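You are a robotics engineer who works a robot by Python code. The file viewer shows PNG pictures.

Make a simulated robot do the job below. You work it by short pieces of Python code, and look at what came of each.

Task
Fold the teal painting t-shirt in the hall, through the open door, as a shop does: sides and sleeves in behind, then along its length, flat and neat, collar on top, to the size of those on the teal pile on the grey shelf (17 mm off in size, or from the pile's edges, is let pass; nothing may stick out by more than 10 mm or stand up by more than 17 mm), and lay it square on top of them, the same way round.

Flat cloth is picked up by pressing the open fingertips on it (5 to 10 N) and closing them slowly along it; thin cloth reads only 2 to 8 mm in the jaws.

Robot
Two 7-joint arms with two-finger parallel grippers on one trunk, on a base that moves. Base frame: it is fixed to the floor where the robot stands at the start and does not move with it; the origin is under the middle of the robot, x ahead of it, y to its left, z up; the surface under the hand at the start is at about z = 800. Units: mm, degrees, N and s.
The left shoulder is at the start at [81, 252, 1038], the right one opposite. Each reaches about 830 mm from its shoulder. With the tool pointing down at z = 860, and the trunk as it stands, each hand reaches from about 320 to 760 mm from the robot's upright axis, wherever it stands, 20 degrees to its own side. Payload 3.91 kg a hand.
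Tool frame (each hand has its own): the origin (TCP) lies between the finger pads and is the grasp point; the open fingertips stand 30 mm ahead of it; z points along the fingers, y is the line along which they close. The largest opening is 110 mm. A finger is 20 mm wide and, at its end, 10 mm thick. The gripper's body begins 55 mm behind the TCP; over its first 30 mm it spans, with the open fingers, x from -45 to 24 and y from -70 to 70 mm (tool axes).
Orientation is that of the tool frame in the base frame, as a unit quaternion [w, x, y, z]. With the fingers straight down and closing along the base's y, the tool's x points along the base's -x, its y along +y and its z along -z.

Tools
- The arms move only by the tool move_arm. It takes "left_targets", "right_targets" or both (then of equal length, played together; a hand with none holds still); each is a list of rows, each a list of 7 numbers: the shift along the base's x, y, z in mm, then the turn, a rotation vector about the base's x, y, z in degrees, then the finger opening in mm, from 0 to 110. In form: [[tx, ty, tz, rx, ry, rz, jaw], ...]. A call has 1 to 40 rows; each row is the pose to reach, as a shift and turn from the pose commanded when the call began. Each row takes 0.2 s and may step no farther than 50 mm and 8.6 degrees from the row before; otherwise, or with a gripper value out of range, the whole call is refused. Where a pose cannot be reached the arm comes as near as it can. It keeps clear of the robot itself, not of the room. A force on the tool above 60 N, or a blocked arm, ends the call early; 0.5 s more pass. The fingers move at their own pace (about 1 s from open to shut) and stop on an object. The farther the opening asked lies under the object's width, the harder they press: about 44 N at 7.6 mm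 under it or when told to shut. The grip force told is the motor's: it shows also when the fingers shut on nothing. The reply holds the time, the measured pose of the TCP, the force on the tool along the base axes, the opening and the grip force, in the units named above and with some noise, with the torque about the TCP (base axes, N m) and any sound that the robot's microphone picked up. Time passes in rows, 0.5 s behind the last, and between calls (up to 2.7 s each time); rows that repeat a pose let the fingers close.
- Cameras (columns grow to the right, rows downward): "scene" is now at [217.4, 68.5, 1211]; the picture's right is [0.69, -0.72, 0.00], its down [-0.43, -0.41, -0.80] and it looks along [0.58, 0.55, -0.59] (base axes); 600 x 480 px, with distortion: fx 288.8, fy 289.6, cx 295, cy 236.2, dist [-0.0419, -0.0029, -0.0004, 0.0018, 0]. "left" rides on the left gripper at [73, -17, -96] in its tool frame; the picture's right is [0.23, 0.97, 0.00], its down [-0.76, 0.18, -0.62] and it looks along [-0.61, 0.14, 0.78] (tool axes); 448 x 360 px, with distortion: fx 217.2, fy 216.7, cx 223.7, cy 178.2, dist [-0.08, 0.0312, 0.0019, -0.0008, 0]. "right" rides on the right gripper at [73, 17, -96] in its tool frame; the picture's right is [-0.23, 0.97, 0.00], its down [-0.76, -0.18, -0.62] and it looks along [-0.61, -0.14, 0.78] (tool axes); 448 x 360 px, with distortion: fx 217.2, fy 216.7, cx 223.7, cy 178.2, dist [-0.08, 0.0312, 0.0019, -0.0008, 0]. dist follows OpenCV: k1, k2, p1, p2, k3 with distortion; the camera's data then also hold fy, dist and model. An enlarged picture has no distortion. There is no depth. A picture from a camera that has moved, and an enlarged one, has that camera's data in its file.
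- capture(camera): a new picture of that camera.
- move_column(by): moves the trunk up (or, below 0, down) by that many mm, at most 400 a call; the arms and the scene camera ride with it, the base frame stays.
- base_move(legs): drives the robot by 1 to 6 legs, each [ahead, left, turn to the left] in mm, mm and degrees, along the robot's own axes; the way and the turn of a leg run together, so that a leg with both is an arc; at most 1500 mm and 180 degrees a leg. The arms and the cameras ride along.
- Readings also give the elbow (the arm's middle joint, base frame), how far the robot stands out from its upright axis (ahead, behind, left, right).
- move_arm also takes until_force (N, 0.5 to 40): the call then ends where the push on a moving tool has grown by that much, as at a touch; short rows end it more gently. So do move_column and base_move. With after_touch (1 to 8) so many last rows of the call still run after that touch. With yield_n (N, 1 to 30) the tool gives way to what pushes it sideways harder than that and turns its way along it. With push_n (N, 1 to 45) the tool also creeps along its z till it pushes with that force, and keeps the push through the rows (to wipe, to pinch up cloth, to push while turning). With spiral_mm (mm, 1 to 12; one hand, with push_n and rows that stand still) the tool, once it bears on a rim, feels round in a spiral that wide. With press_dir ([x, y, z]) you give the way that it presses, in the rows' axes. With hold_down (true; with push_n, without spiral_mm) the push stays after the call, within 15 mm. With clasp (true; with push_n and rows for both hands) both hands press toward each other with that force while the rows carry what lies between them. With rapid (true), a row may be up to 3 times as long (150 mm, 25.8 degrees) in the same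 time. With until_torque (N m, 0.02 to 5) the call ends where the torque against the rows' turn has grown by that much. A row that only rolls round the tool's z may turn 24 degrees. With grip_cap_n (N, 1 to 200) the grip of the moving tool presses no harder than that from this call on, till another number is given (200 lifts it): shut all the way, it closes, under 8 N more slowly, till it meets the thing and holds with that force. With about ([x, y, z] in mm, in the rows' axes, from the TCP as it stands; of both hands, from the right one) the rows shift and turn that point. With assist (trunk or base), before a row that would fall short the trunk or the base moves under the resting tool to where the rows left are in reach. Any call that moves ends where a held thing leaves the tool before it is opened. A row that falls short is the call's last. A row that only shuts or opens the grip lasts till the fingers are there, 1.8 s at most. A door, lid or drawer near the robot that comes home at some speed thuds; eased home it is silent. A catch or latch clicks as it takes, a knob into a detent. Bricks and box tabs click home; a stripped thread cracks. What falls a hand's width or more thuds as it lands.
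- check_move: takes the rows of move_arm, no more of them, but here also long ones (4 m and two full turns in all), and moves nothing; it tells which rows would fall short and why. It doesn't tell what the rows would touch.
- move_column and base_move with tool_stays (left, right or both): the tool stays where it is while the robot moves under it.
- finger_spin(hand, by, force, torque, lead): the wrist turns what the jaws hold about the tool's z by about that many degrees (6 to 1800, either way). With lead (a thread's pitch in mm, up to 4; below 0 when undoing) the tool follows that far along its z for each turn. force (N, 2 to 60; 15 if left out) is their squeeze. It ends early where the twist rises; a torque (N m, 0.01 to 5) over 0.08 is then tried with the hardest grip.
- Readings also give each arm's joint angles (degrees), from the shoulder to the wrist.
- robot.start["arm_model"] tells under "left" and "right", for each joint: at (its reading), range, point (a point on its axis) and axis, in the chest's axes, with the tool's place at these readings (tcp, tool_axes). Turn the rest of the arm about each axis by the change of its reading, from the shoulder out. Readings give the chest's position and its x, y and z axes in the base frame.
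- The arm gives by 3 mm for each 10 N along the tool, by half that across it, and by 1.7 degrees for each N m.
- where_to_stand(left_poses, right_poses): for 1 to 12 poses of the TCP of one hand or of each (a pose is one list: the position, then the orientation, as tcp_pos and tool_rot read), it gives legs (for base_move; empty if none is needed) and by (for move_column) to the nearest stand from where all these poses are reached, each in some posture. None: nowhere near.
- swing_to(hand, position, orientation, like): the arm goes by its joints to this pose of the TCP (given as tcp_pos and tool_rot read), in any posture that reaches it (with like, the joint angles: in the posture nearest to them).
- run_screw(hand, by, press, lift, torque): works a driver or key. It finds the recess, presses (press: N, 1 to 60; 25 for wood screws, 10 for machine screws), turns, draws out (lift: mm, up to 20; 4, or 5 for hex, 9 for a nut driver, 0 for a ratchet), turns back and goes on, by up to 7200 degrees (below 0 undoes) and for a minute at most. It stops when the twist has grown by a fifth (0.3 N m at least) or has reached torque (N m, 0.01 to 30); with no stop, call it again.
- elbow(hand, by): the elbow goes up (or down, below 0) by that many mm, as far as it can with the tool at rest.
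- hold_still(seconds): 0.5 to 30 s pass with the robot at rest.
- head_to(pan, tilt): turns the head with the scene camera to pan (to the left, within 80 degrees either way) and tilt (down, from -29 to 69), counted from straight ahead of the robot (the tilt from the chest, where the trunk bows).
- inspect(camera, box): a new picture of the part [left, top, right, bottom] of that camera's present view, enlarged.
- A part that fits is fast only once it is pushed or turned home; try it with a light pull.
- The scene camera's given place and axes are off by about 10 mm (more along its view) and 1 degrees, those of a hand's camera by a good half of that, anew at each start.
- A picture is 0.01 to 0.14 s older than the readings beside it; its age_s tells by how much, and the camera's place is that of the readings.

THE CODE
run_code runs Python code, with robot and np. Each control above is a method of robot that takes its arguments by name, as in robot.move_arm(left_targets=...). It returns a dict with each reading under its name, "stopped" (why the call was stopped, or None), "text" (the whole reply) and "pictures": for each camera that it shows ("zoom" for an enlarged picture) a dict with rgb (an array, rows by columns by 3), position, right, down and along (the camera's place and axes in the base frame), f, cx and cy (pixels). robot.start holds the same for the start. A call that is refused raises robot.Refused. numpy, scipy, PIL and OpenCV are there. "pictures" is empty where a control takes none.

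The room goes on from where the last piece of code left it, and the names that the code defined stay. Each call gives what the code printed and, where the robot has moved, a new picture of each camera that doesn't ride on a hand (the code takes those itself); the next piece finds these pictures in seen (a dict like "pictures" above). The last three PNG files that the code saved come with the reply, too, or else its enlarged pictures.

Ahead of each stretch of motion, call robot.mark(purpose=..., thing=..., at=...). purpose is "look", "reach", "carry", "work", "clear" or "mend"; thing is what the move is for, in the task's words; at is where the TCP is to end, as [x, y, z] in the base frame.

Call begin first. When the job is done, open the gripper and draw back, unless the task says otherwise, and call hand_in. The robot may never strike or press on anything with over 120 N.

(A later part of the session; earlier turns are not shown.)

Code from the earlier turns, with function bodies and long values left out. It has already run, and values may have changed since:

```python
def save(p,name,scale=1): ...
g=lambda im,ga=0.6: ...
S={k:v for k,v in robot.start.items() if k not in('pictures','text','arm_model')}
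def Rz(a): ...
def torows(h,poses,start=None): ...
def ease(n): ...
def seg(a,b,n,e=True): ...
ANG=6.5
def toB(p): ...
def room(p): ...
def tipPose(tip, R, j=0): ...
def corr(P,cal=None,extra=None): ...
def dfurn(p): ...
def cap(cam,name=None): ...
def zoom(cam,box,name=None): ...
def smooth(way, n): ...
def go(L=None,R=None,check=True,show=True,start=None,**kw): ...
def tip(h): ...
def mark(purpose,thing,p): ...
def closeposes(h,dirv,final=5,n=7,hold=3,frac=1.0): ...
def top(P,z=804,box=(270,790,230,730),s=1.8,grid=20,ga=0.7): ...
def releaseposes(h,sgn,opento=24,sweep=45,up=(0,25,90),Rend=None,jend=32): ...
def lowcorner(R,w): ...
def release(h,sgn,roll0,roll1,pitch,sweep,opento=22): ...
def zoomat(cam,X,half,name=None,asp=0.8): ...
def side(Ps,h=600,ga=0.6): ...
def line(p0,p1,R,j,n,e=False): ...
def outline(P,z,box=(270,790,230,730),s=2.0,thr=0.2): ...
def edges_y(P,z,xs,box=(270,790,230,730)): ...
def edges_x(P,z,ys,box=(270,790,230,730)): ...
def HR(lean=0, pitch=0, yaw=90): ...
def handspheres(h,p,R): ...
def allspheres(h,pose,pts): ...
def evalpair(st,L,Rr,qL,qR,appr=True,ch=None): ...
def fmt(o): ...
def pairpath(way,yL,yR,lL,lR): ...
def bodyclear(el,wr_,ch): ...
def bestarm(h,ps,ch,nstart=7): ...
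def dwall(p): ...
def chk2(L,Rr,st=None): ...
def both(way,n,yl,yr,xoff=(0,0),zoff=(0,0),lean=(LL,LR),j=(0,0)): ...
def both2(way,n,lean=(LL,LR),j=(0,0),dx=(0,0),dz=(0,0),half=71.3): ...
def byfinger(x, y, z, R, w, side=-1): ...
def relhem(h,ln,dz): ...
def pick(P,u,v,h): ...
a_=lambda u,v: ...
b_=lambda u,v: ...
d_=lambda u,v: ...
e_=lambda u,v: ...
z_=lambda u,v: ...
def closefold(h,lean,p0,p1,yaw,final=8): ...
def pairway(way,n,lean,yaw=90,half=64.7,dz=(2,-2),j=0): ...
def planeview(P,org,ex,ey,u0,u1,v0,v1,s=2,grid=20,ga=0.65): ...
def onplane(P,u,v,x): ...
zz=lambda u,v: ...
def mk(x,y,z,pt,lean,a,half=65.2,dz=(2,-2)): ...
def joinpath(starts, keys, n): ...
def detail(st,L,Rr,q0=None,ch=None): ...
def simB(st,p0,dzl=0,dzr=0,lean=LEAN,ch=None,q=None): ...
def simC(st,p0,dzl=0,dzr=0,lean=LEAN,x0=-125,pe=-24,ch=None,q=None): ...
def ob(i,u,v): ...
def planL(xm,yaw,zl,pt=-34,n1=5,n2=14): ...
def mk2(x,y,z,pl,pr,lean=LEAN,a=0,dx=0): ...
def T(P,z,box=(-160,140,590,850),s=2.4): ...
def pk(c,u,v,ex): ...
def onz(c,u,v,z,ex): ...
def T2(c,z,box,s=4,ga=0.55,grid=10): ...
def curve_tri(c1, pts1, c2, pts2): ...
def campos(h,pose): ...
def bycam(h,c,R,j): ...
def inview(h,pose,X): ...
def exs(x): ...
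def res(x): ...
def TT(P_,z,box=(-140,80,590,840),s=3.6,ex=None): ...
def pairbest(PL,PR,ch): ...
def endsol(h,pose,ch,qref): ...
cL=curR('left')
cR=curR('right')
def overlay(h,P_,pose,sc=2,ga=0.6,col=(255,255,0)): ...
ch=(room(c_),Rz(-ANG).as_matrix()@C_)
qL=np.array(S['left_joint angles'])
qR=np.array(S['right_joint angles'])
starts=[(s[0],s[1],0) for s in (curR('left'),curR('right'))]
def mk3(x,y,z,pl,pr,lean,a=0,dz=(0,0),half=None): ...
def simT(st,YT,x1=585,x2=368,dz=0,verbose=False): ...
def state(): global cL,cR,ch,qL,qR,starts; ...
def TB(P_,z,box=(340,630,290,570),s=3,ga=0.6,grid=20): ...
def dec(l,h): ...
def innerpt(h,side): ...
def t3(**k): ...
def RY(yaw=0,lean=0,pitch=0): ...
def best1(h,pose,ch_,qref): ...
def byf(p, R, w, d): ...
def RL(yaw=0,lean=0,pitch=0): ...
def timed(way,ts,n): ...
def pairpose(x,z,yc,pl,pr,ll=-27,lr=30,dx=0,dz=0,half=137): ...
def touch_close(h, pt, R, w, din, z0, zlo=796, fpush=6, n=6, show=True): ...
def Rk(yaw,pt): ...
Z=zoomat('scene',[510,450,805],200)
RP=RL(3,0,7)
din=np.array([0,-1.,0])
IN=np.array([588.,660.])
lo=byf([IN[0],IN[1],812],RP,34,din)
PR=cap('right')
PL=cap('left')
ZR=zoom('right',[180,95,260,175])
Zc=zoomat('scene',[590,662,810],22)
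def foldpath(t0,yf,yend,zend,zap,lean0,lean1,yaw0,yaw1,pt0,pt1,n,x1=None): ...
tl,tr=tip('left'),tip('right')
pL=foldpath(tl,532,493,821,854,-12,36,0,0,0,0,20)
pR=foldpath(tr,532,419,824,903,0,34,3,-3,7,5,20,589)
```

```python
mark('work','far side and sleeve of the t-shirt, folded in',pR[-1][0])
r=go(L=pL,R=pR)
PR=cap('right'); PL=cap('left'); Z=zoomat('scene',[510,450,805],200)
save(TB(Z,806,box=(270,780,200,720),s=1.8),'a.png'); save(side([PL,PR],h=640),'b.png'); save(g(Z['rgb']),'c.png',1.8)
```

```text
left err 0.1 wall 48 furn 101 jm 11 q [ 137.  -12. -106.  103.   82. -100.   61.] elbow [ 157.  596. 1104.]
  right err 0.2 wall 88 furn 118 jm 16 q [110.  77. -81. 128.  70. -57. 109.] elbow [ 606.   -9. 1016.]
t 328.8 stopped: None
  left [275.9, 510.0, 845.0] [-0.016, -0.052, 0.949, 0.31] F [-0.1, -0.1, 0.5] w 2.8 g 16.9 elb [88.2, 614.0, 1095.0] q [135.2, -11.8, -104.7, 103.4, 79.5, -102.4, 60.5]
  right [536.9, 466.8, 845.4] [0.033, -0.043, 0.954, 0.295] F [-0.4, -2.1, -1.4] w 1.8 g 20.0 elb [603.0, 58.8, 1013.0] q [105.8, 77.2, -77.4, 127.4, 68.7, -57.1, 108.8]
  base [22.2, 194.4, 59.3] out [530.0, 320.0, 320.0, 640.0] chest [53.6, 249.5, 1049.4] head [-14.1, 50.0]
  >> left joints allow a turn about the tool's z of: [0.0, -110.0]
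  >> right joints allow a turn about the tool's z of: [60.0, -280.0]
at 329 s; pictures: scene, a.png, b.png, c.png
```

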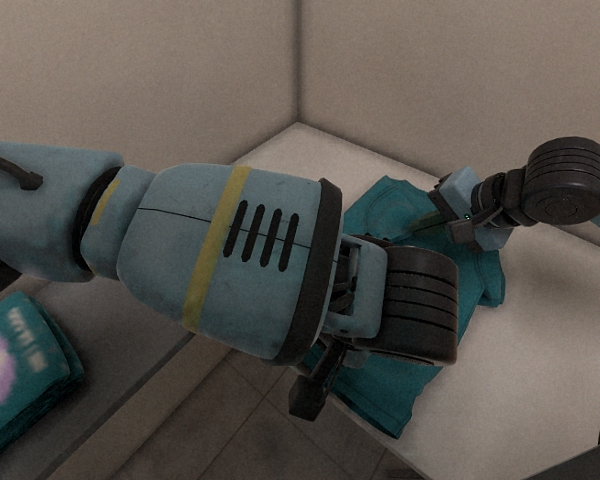

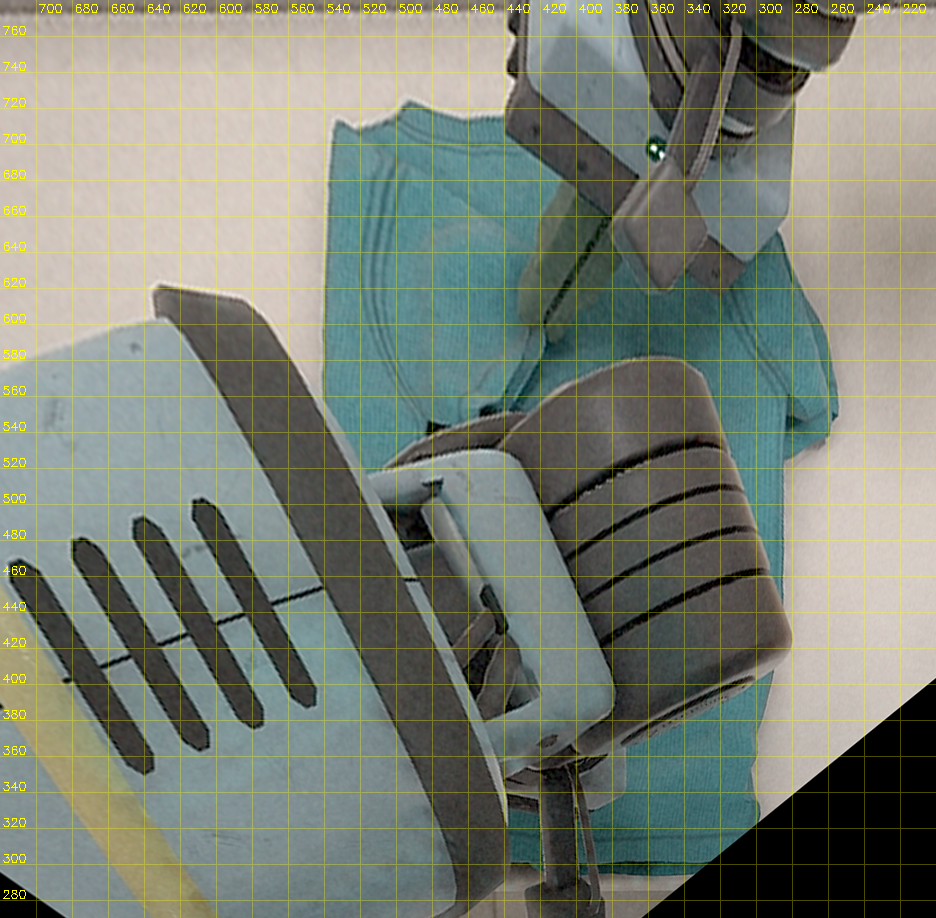

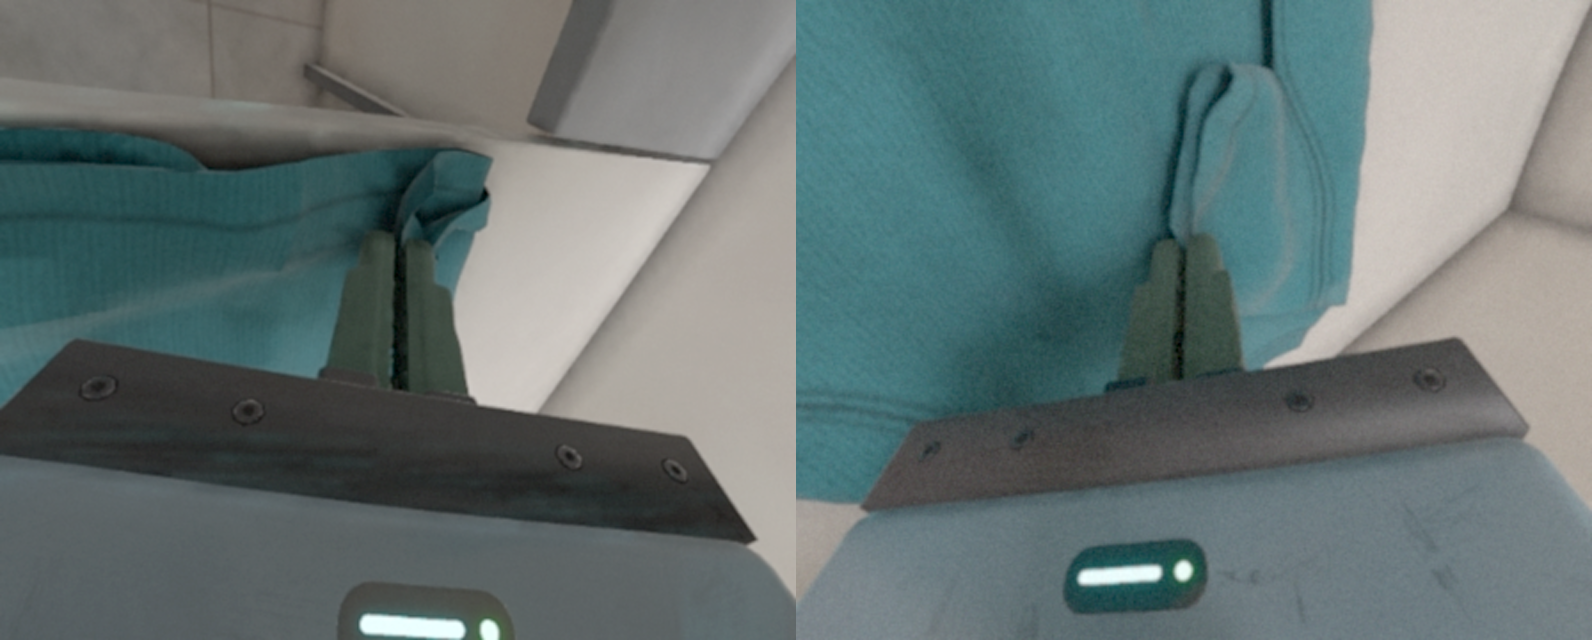

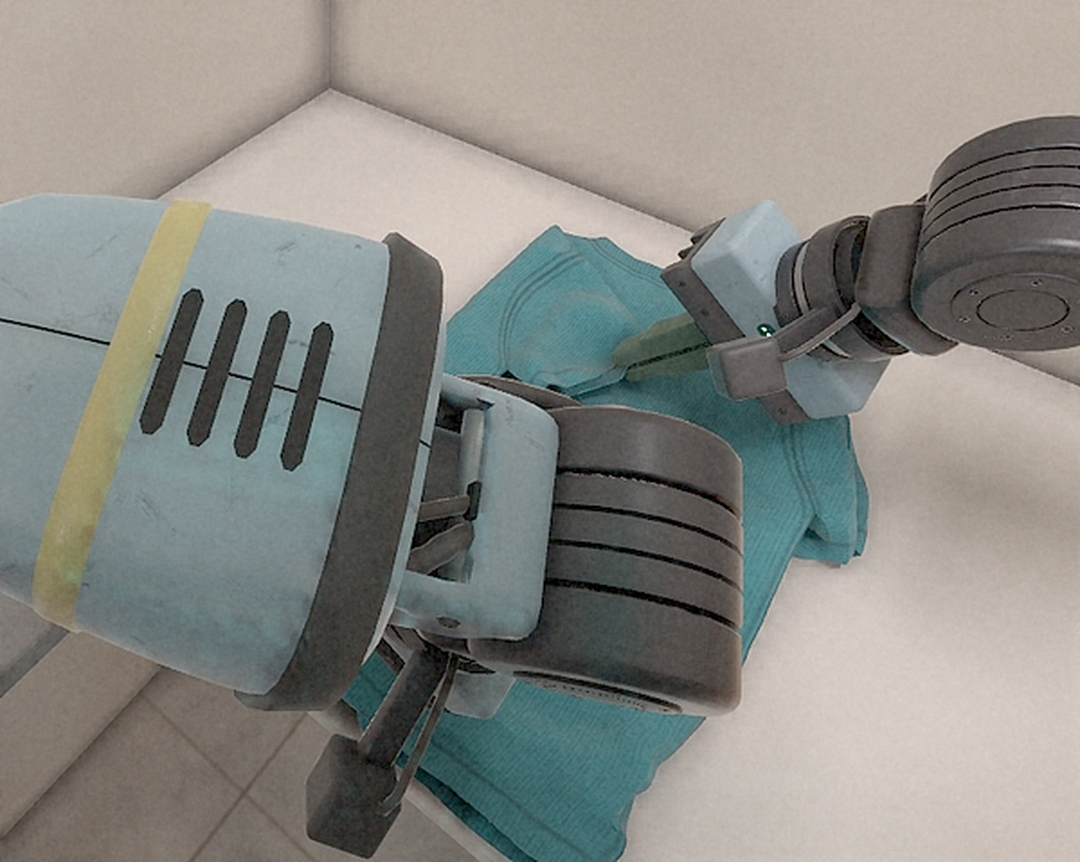

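```python
ZL=zoom('left',[200,70,300,170]); ZR=zoom('right',[190,0,350,220]); Zs=zoomat('scene',[620,490,810],60)
save(g(ZL['rgb']),'a.png',2.4); save(side([Zs,ZR],h=760),'b.png')
save(np.hstack([TB(PL,808,box=(280,460,420,580),s=3.5),TB(PR,808,box=(480,660,420,580),s=3.5)]),'c.png')
print(room(corr(PL)['position']),room(corr(PR)['position']),room(corr(Zs)['position']))
```

```text
[261.1 408.  914.3] [501.1 365.8 932.7] [ 207.6  367.  1192.4]
at 329 s; pictures: a.png, b.png, c.png
```

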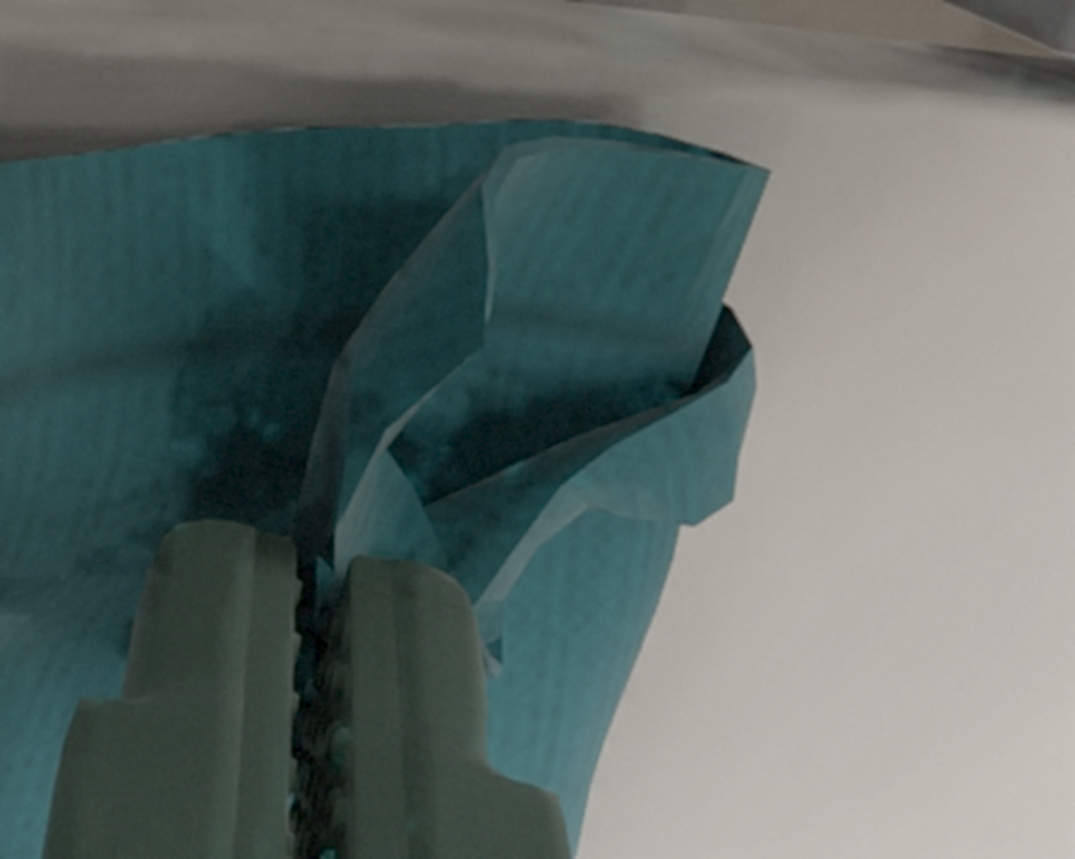

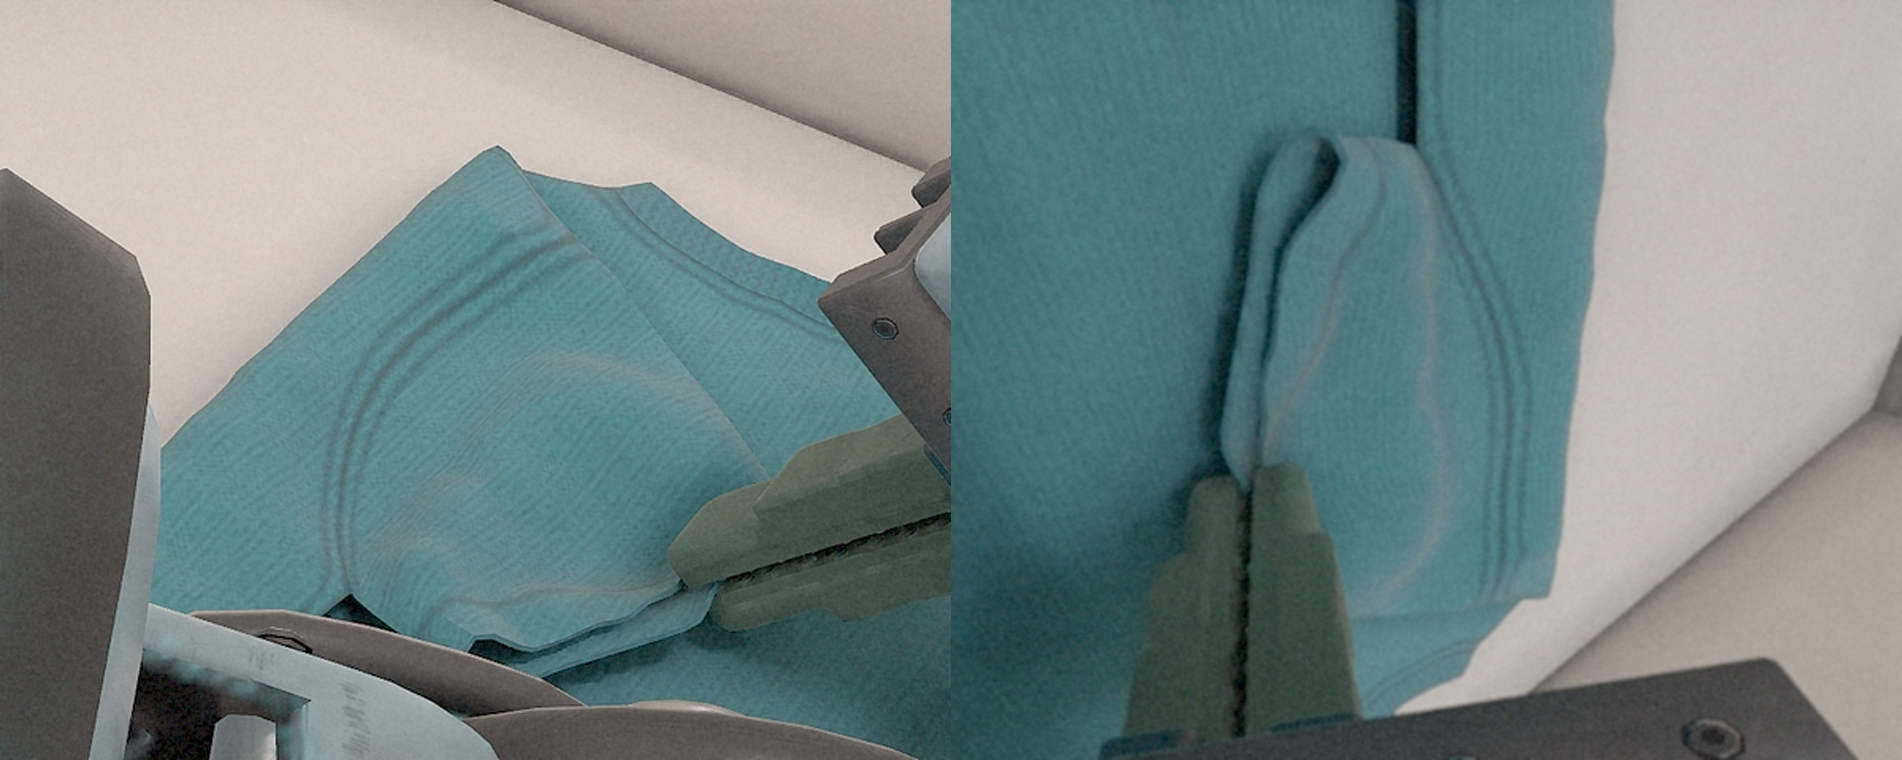

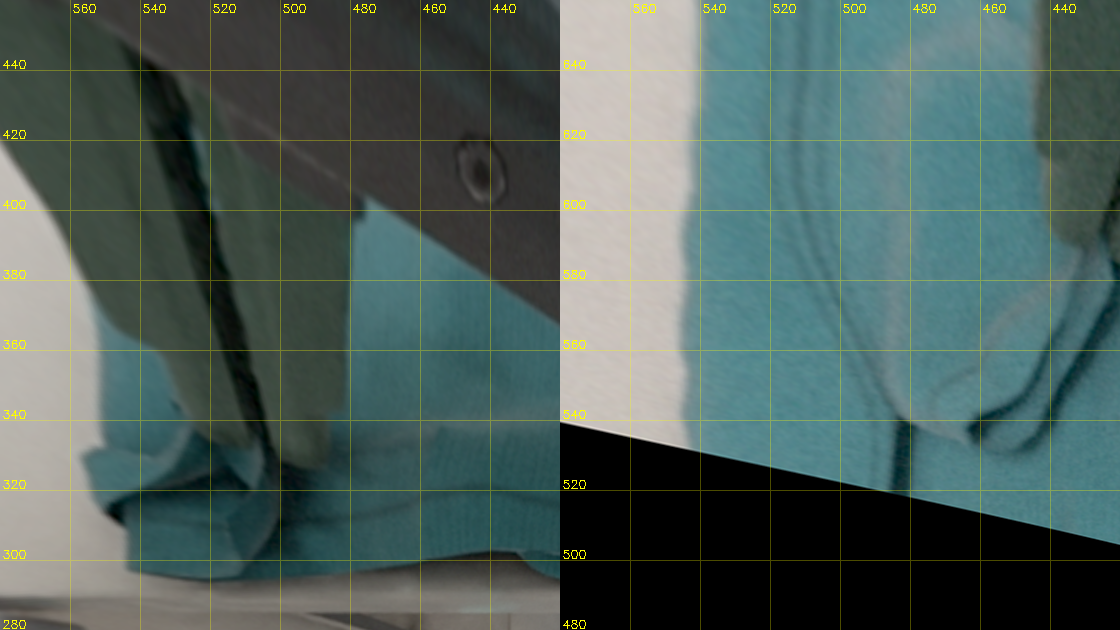

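```python
state()
kL=tipPose([330,475,818],RL(0,35,0),0); kR=tipPose([590,407,815],RL(-3,36,5),0)
pL=seg(starts[0],kL,5); pR=seg(starts[1],kR,5)
print(fmt(evalpair(None,pL,pR,qL,qR,False,ch)))
r=go(L=pL,R=pR,show=False)
PR=cap('right'); PL=cap('left'); Z=zoomat('scene',[600,470,805],100); ZL=zoom('left',[200,70,300,170])
print(S['left_wrist_force'],S['right_wrist_force'],S['left_width'],S['right_width'])
save(np.hstack([TB(PL,808,box=(280,460,420,580),s=3.5),TB(PR,808,box=(480,660,420,580),s=3.5),TB(Z,808,box=(560,740,420,580),s=3.5)]),'c.png'); save(g(ZL['rgb']),'a.png',2.2)
```

```text
l err 0 jm 9 wall 158 furn 121 body 56 | r err 0 jm 15 wall 109 furn 111 body 216 | pair 81
  left err 0.0 wall 158 furn 121 jm 9 q [ 135.  -14. -104.  103.   81. -103.   62.] elbow [ 164.  592. 1091.]
  right err 0.1 wall 109 furn 111 jm 15 q [104.  81. -78. 129.  67. -53. 109.] elbow [ 599.  -27. 1016.]
[0.1, 0.3, -0.1] [-0.4, -1.8, -1.3] 2.8 1.8
at 331 s; pictures: scene, c.png, a.png
```

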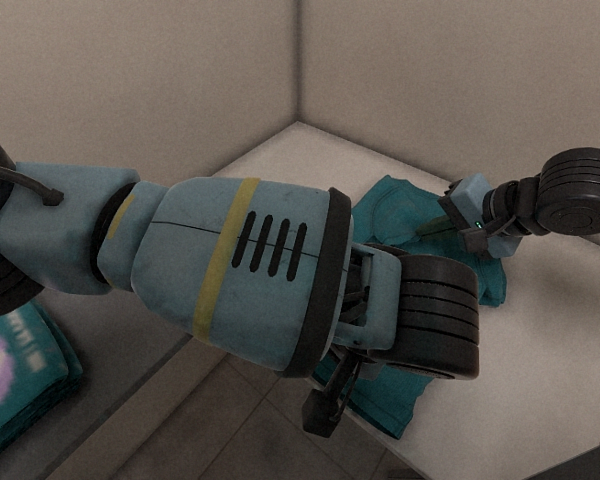

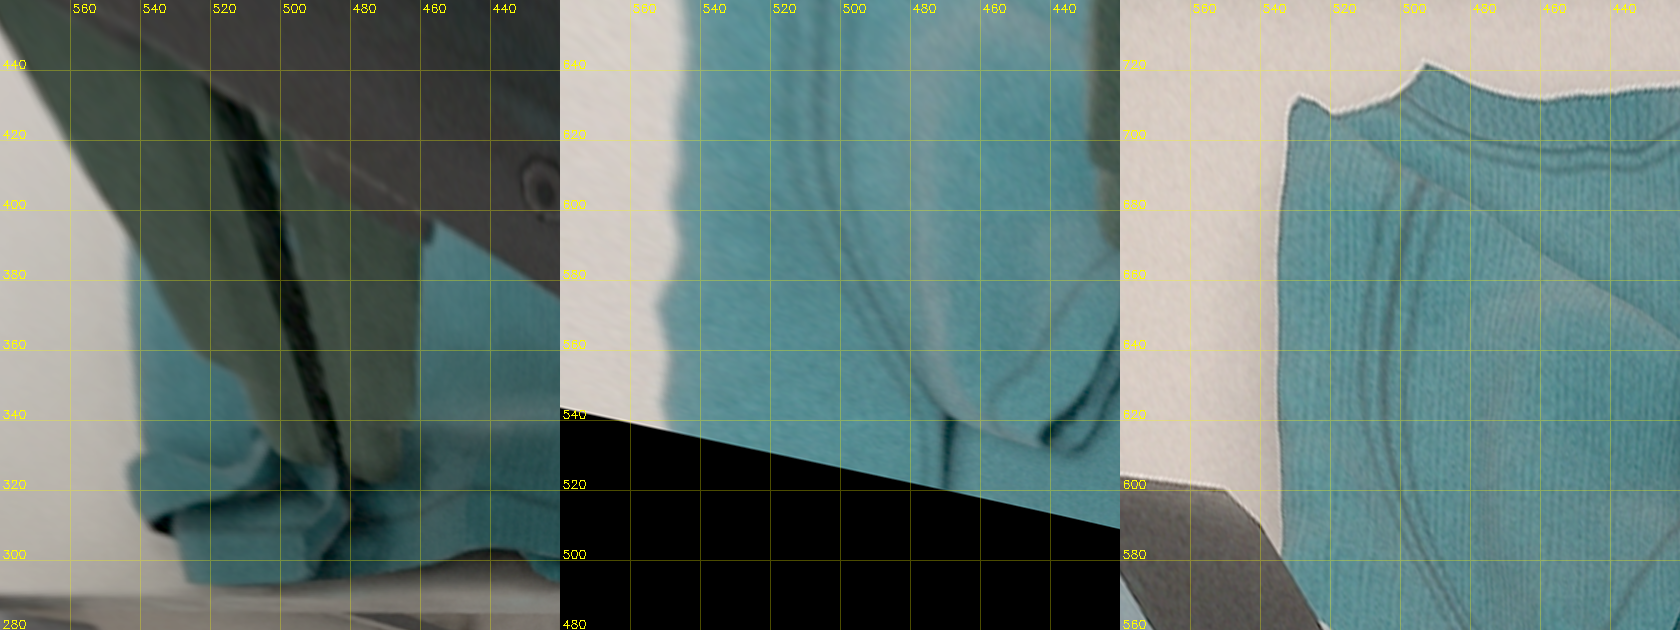

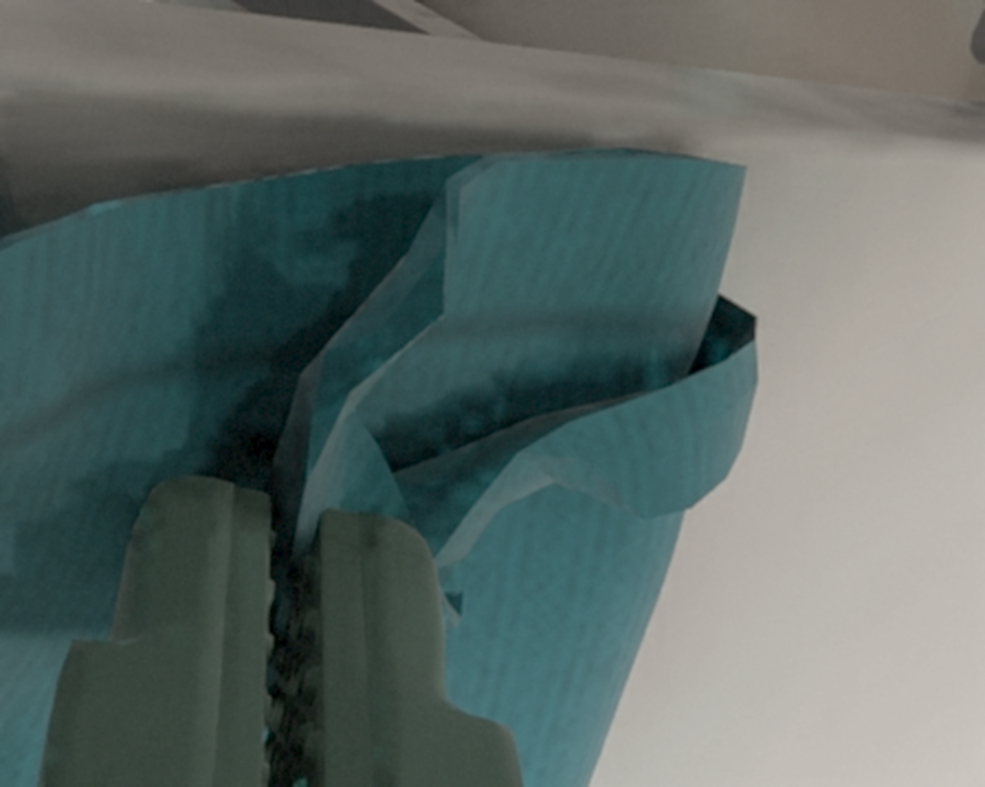

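```python
state()
tl,tr=tip('left'),tip('right'); fL=cL[1].apply([0,0,1]); fR=cR[1].apply([0,0,1])
oL=[(cL[0],cL[1],j) for j in(9,16)]; oR=[(cR[0],cR[1],j) for j in(9,16)]
wl=[oL[-1],tipPose(tl+[0,-20,10],cL[1],18),tipPose(tl+[2,-34,36],RL(0,24,0),22),tipPose([345,430,900],RL(0,0,0),30)]
wr=[oR[-1],tipPose(tr+[0,-20,10],cR[1],18),tipPose(tr+[0,-45,38],RL(-3,26,4),24),tipPose([590,310,895],RL(0,8,0),34)]
ts=np.array([0,.25,.55,1])
pL=oL+timed(wl,ts,11); pR=oR+timed(wr,ts,11)
print(fmt(evalpair(None,pL,pR,qL,qR,False,ch)))
mark('clear','far side of the t-shirt',pR[-1][0])
r=go(L=pL,R=pR,show=False)
PR=cap('right'); PL=cap('left'); Z=zoomat('scene',[510,420,805],200)
save(TB(Z,808,box=(270,780,200,620),s=1.8),'a.png'); save(side([PL,PR],h=640),'b.png')
```

```text
l err 0 jm 7 wall 115 furn 121 body 35 | r err 0 jm 13 wall 111 furn 113 body 214 | pair 85
  left err 0.1 wall 115 furn 121 jm 7 q [ 128.   -3.  -79.   99.   96. -100.   50.] elbow [ 127.  642. 1065.]
  right err 0.2 wall 111 furn 113 jm 13 q [122.  80. -73. 124.  97. -95.  98.] elbow [ 603.  -21. 1042.]
at 344 s; pictures: scene, a.png, b.png
```

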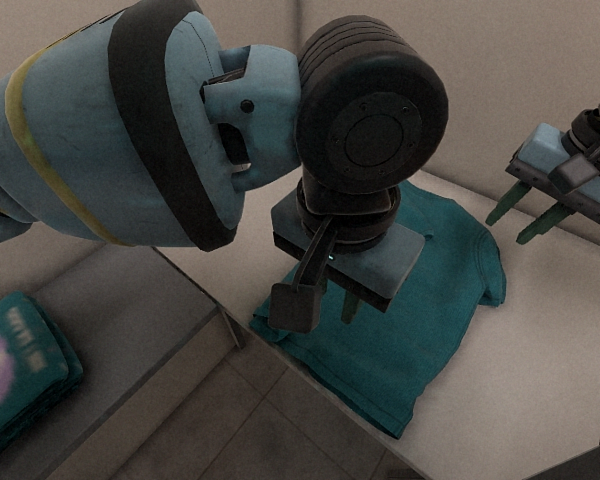

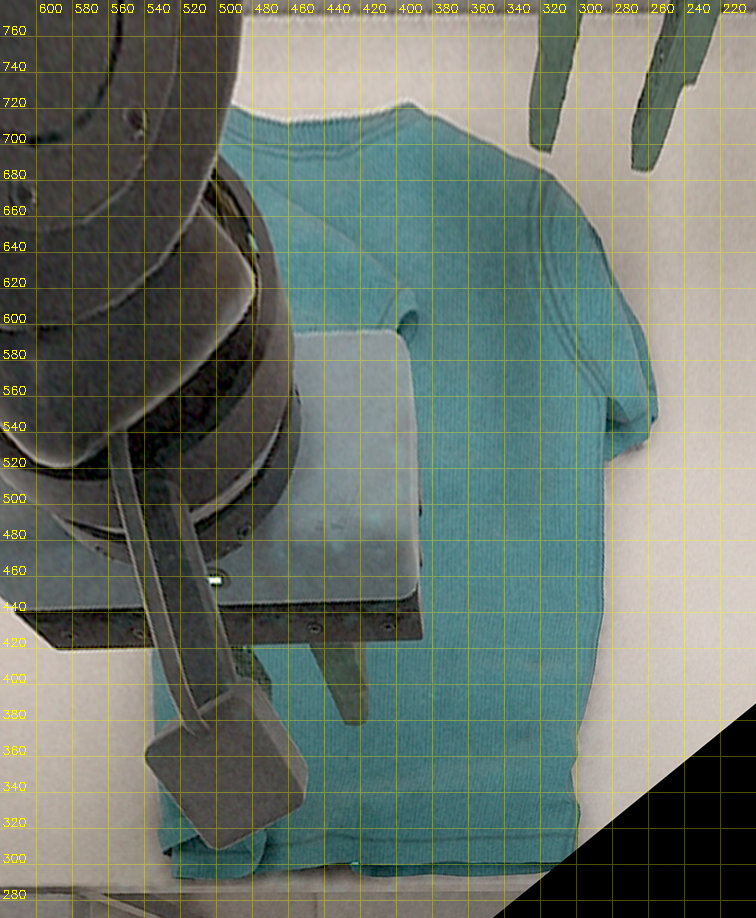

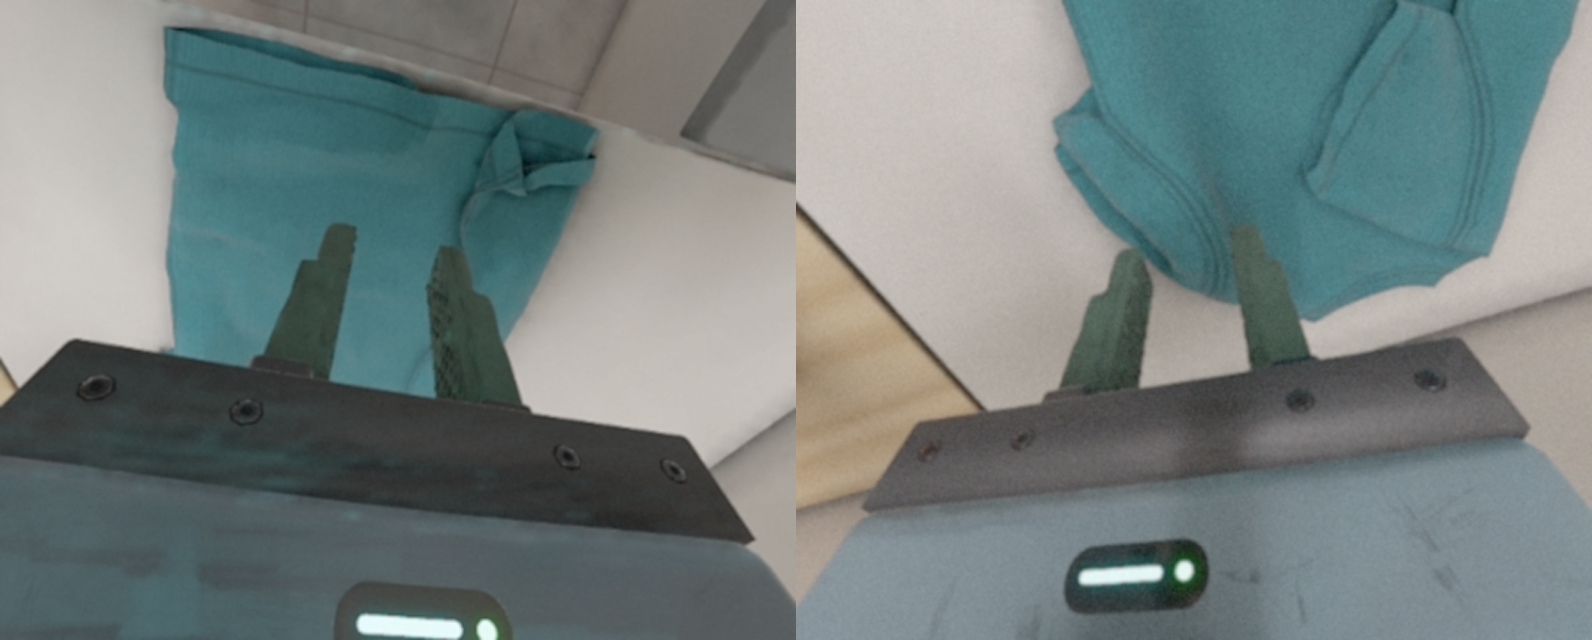

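```python
ZL=zoom('left',[245,50,345,135]); ZR=zoom('right',[135,35,265,180]); Zn=zoomat('scene',[600,285,812],50); Zh=zoomat('scene',[315,495,808],40)
save(side([ZL,Zh],h=700),'a.png'); save(side([ZR,Zn],h=760),'b.png')
save(np.hstack([TB(PL,806,box=(280,480,270,570),s=3),TB(PR,806,box=(520,720,230,560),s=3)]),'c.png')
```

```text
at 344 s; pictures: a.png, b.png, c.png
```

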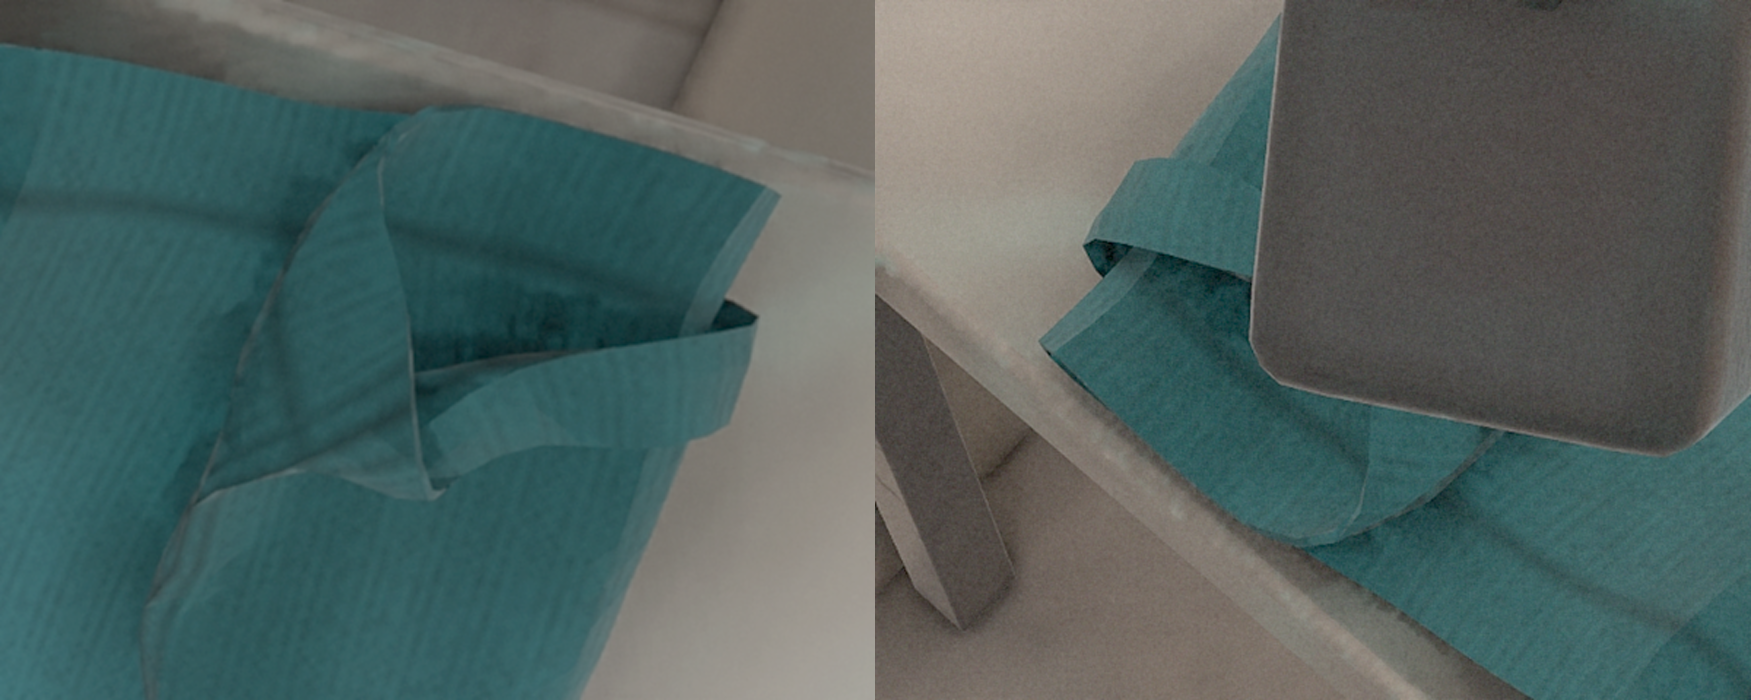

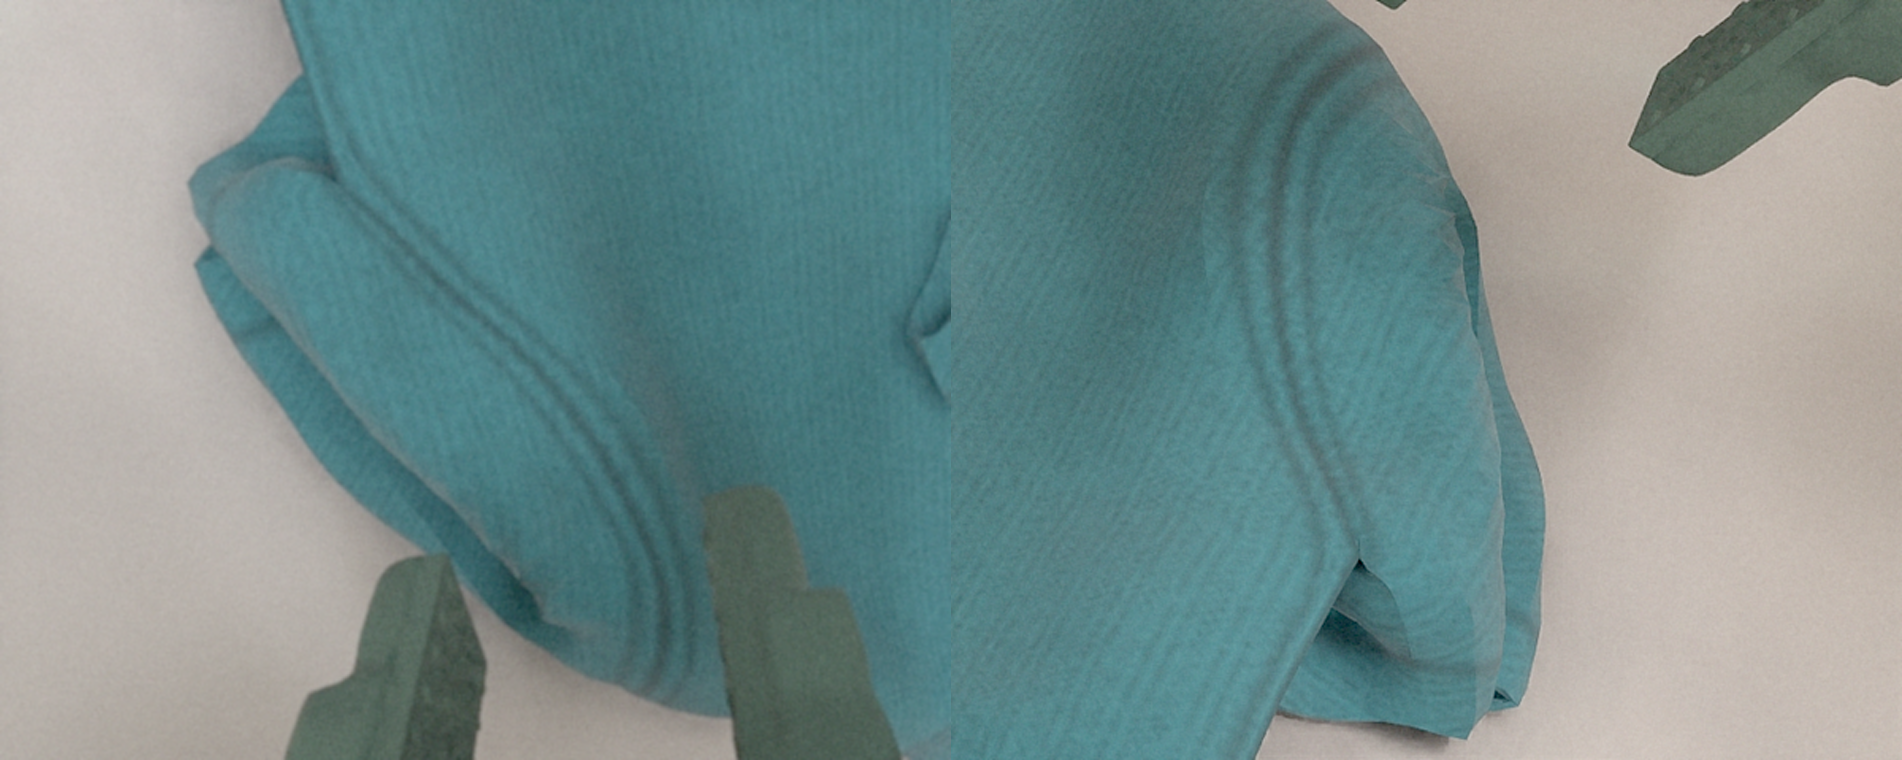

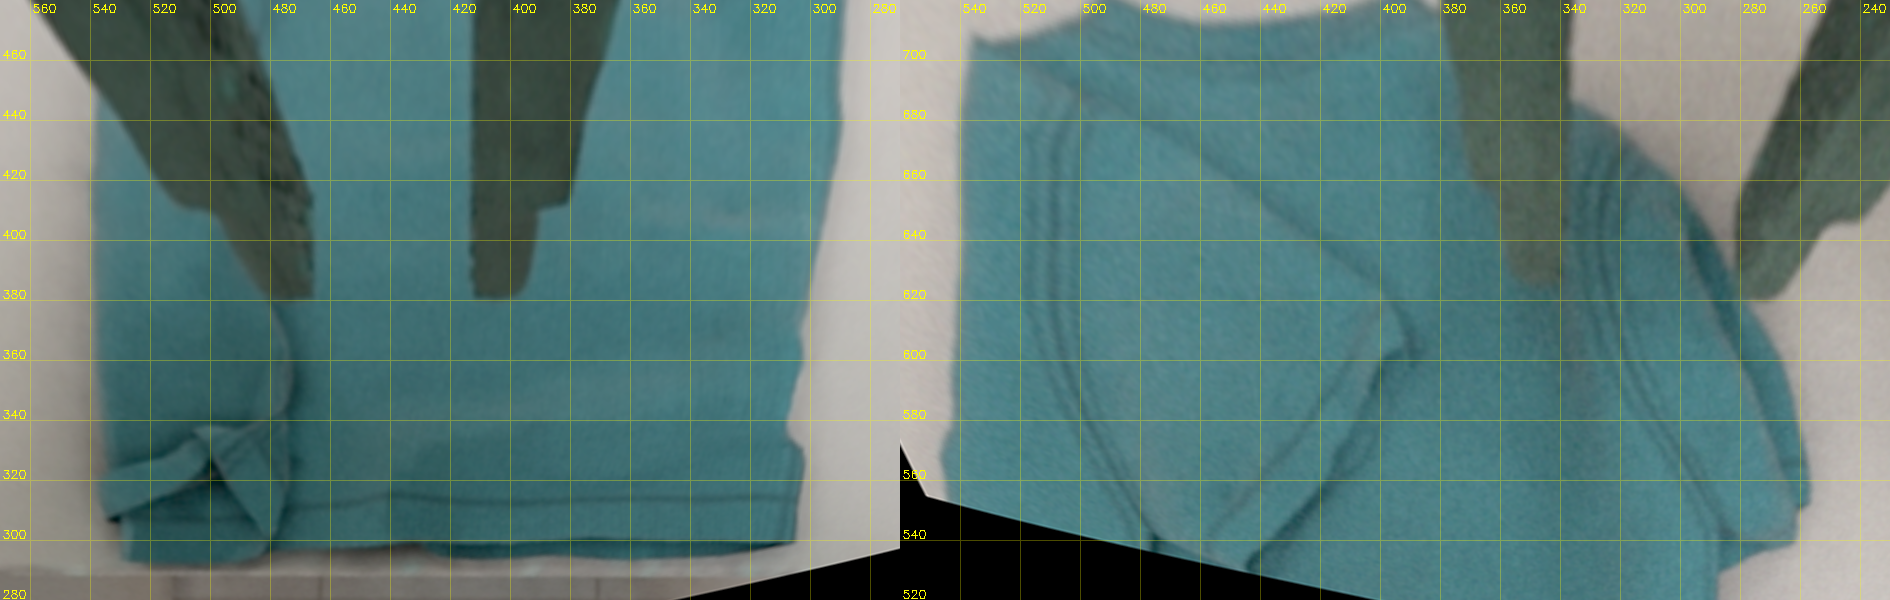

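```python
state()
wl=[cL,tipPose([362,500,868],RL(-15,0,0),0),tipPose([360,521,822],RL(-22,0,0),0),tipPose([346,513,816],RL(-22,0,0),0),tipPose([322,496,814],RL(-22,0,0),0),tipPose([298,474,813],RL(-22,0,0),0),tipPose([296,458,835],RL(-16,0,0),0),tipPose([325,432,885],RL(-5,0,0),0)]
ts=np.array([0,.2,.36,.44,.57,.71,.82,1])
pL=timed(wl,ts,24)
print(fmt(evalpair(None,pL,[starts[1]]*len(pL),qL,qR,False,ch)))
print(robot.check_move(left_targets=torows('left',[(toB(p),Rz(ANG)*R_,j) for p,R_,j in pL],None))['text'])
```

```text
l err 0 jm 19 wall 70 furn 98 body 73 | r err 0 jm 20 wall 112 furn 153 body 232 | pair 111
every row is in reach
at 344 s; pictures: scene
```

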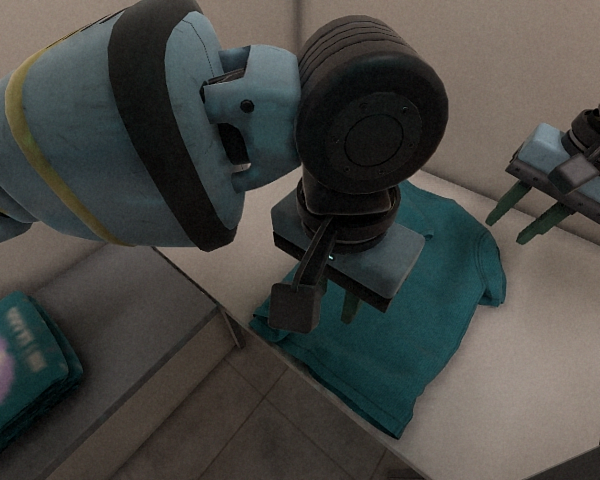

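```python
wl=[cL,tipPose([362,500,866],RL(-15,0,0),0),tipPose([361,520,821],RL(-22,0,0),0),tipPose([346,512,813],RL(-22,0,0),0),tipPose([322,496,810],RL(-22,0,0),0),tipPose([298,474,809.5],RL(-22,0,0),0),tipPose([296,458,833],RL(-16,0,0),0),tipPose([325,432,885],RL(-5,0,0),0)]
pL=timed(wl,ts,24)
mark('mend','far hem corner, brushed flat',[298,474,840])
r=go(L=pL,show=False)
PL=cap('left'); ZL=zoom('left',[215,55,375,185])
save(g(ZL['rgb']),'a.png',2.4); save(TB(PL,806,box=(280,480,270,570),s=3),'b.png')
```

```text
left err 0.3 wall 70 furn 96 jm 19 q [129.   0. -83. 104.  97. -95.  47.] elbow [ 113.  654. 1072.]
at 349 s; pictures: scene, a.png, b.png
```

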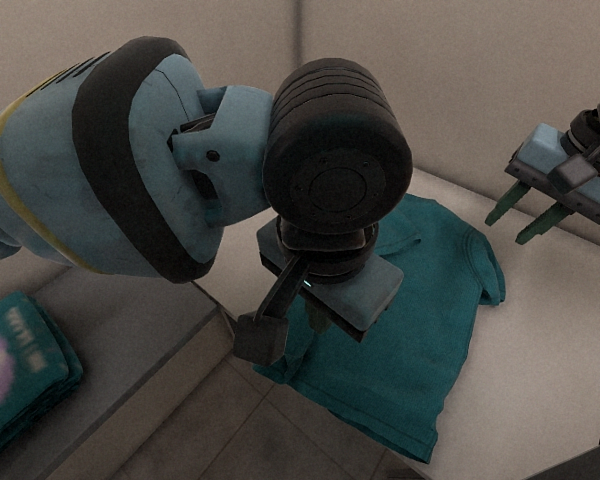

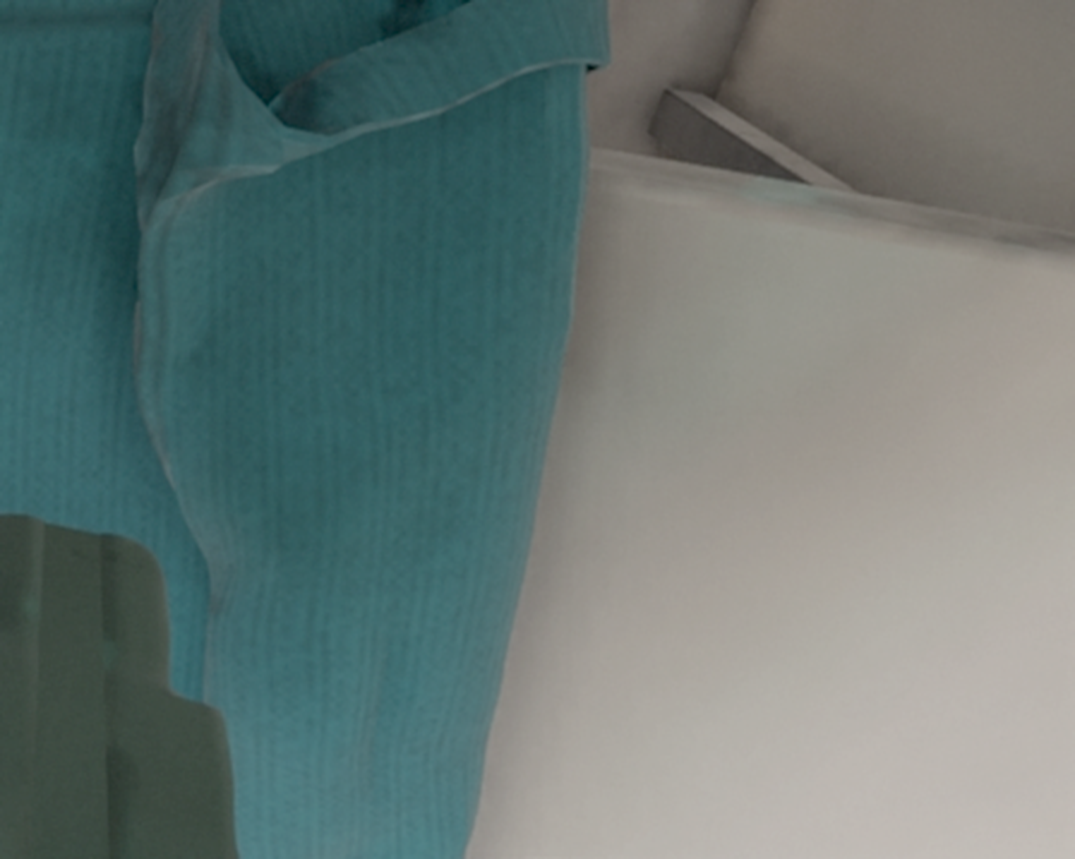

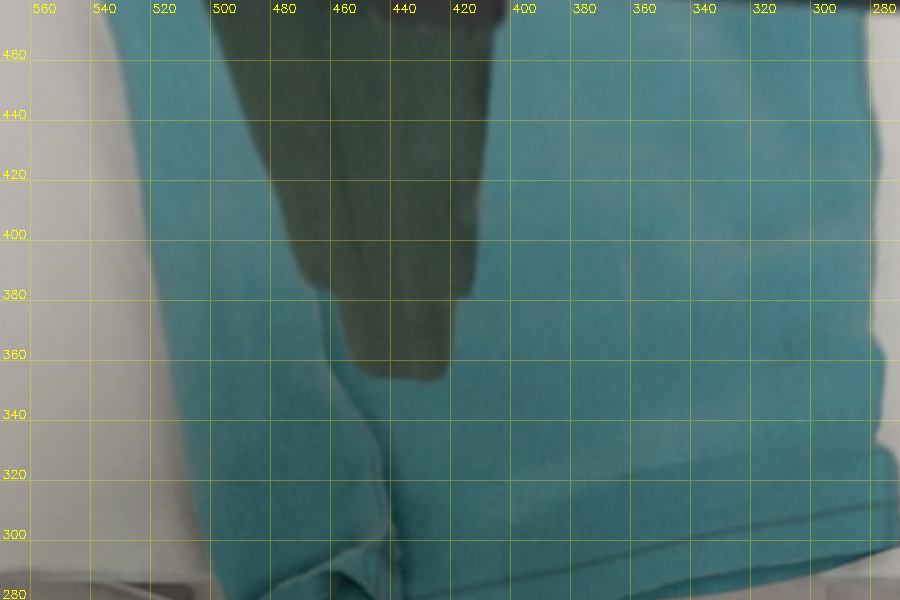

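```python
PR=cap('right'); Z=zoomat('scene',[490,420,805],215); ZL=zoom('left',[170,0,340,140])
save(TB(Z,804,box=(240,780,200,620),s=1.7),'a.png'); save(g(ZL['rgb']),'b.png',2.4)
save(np.hstack([TB(PL,806,box=(240,480,250,570),s=3),TB(PR,806,box=(500,740,230,580),s=3)]),'c.png')
```

```text
at 349 s; pictures: a.png, b.png
```

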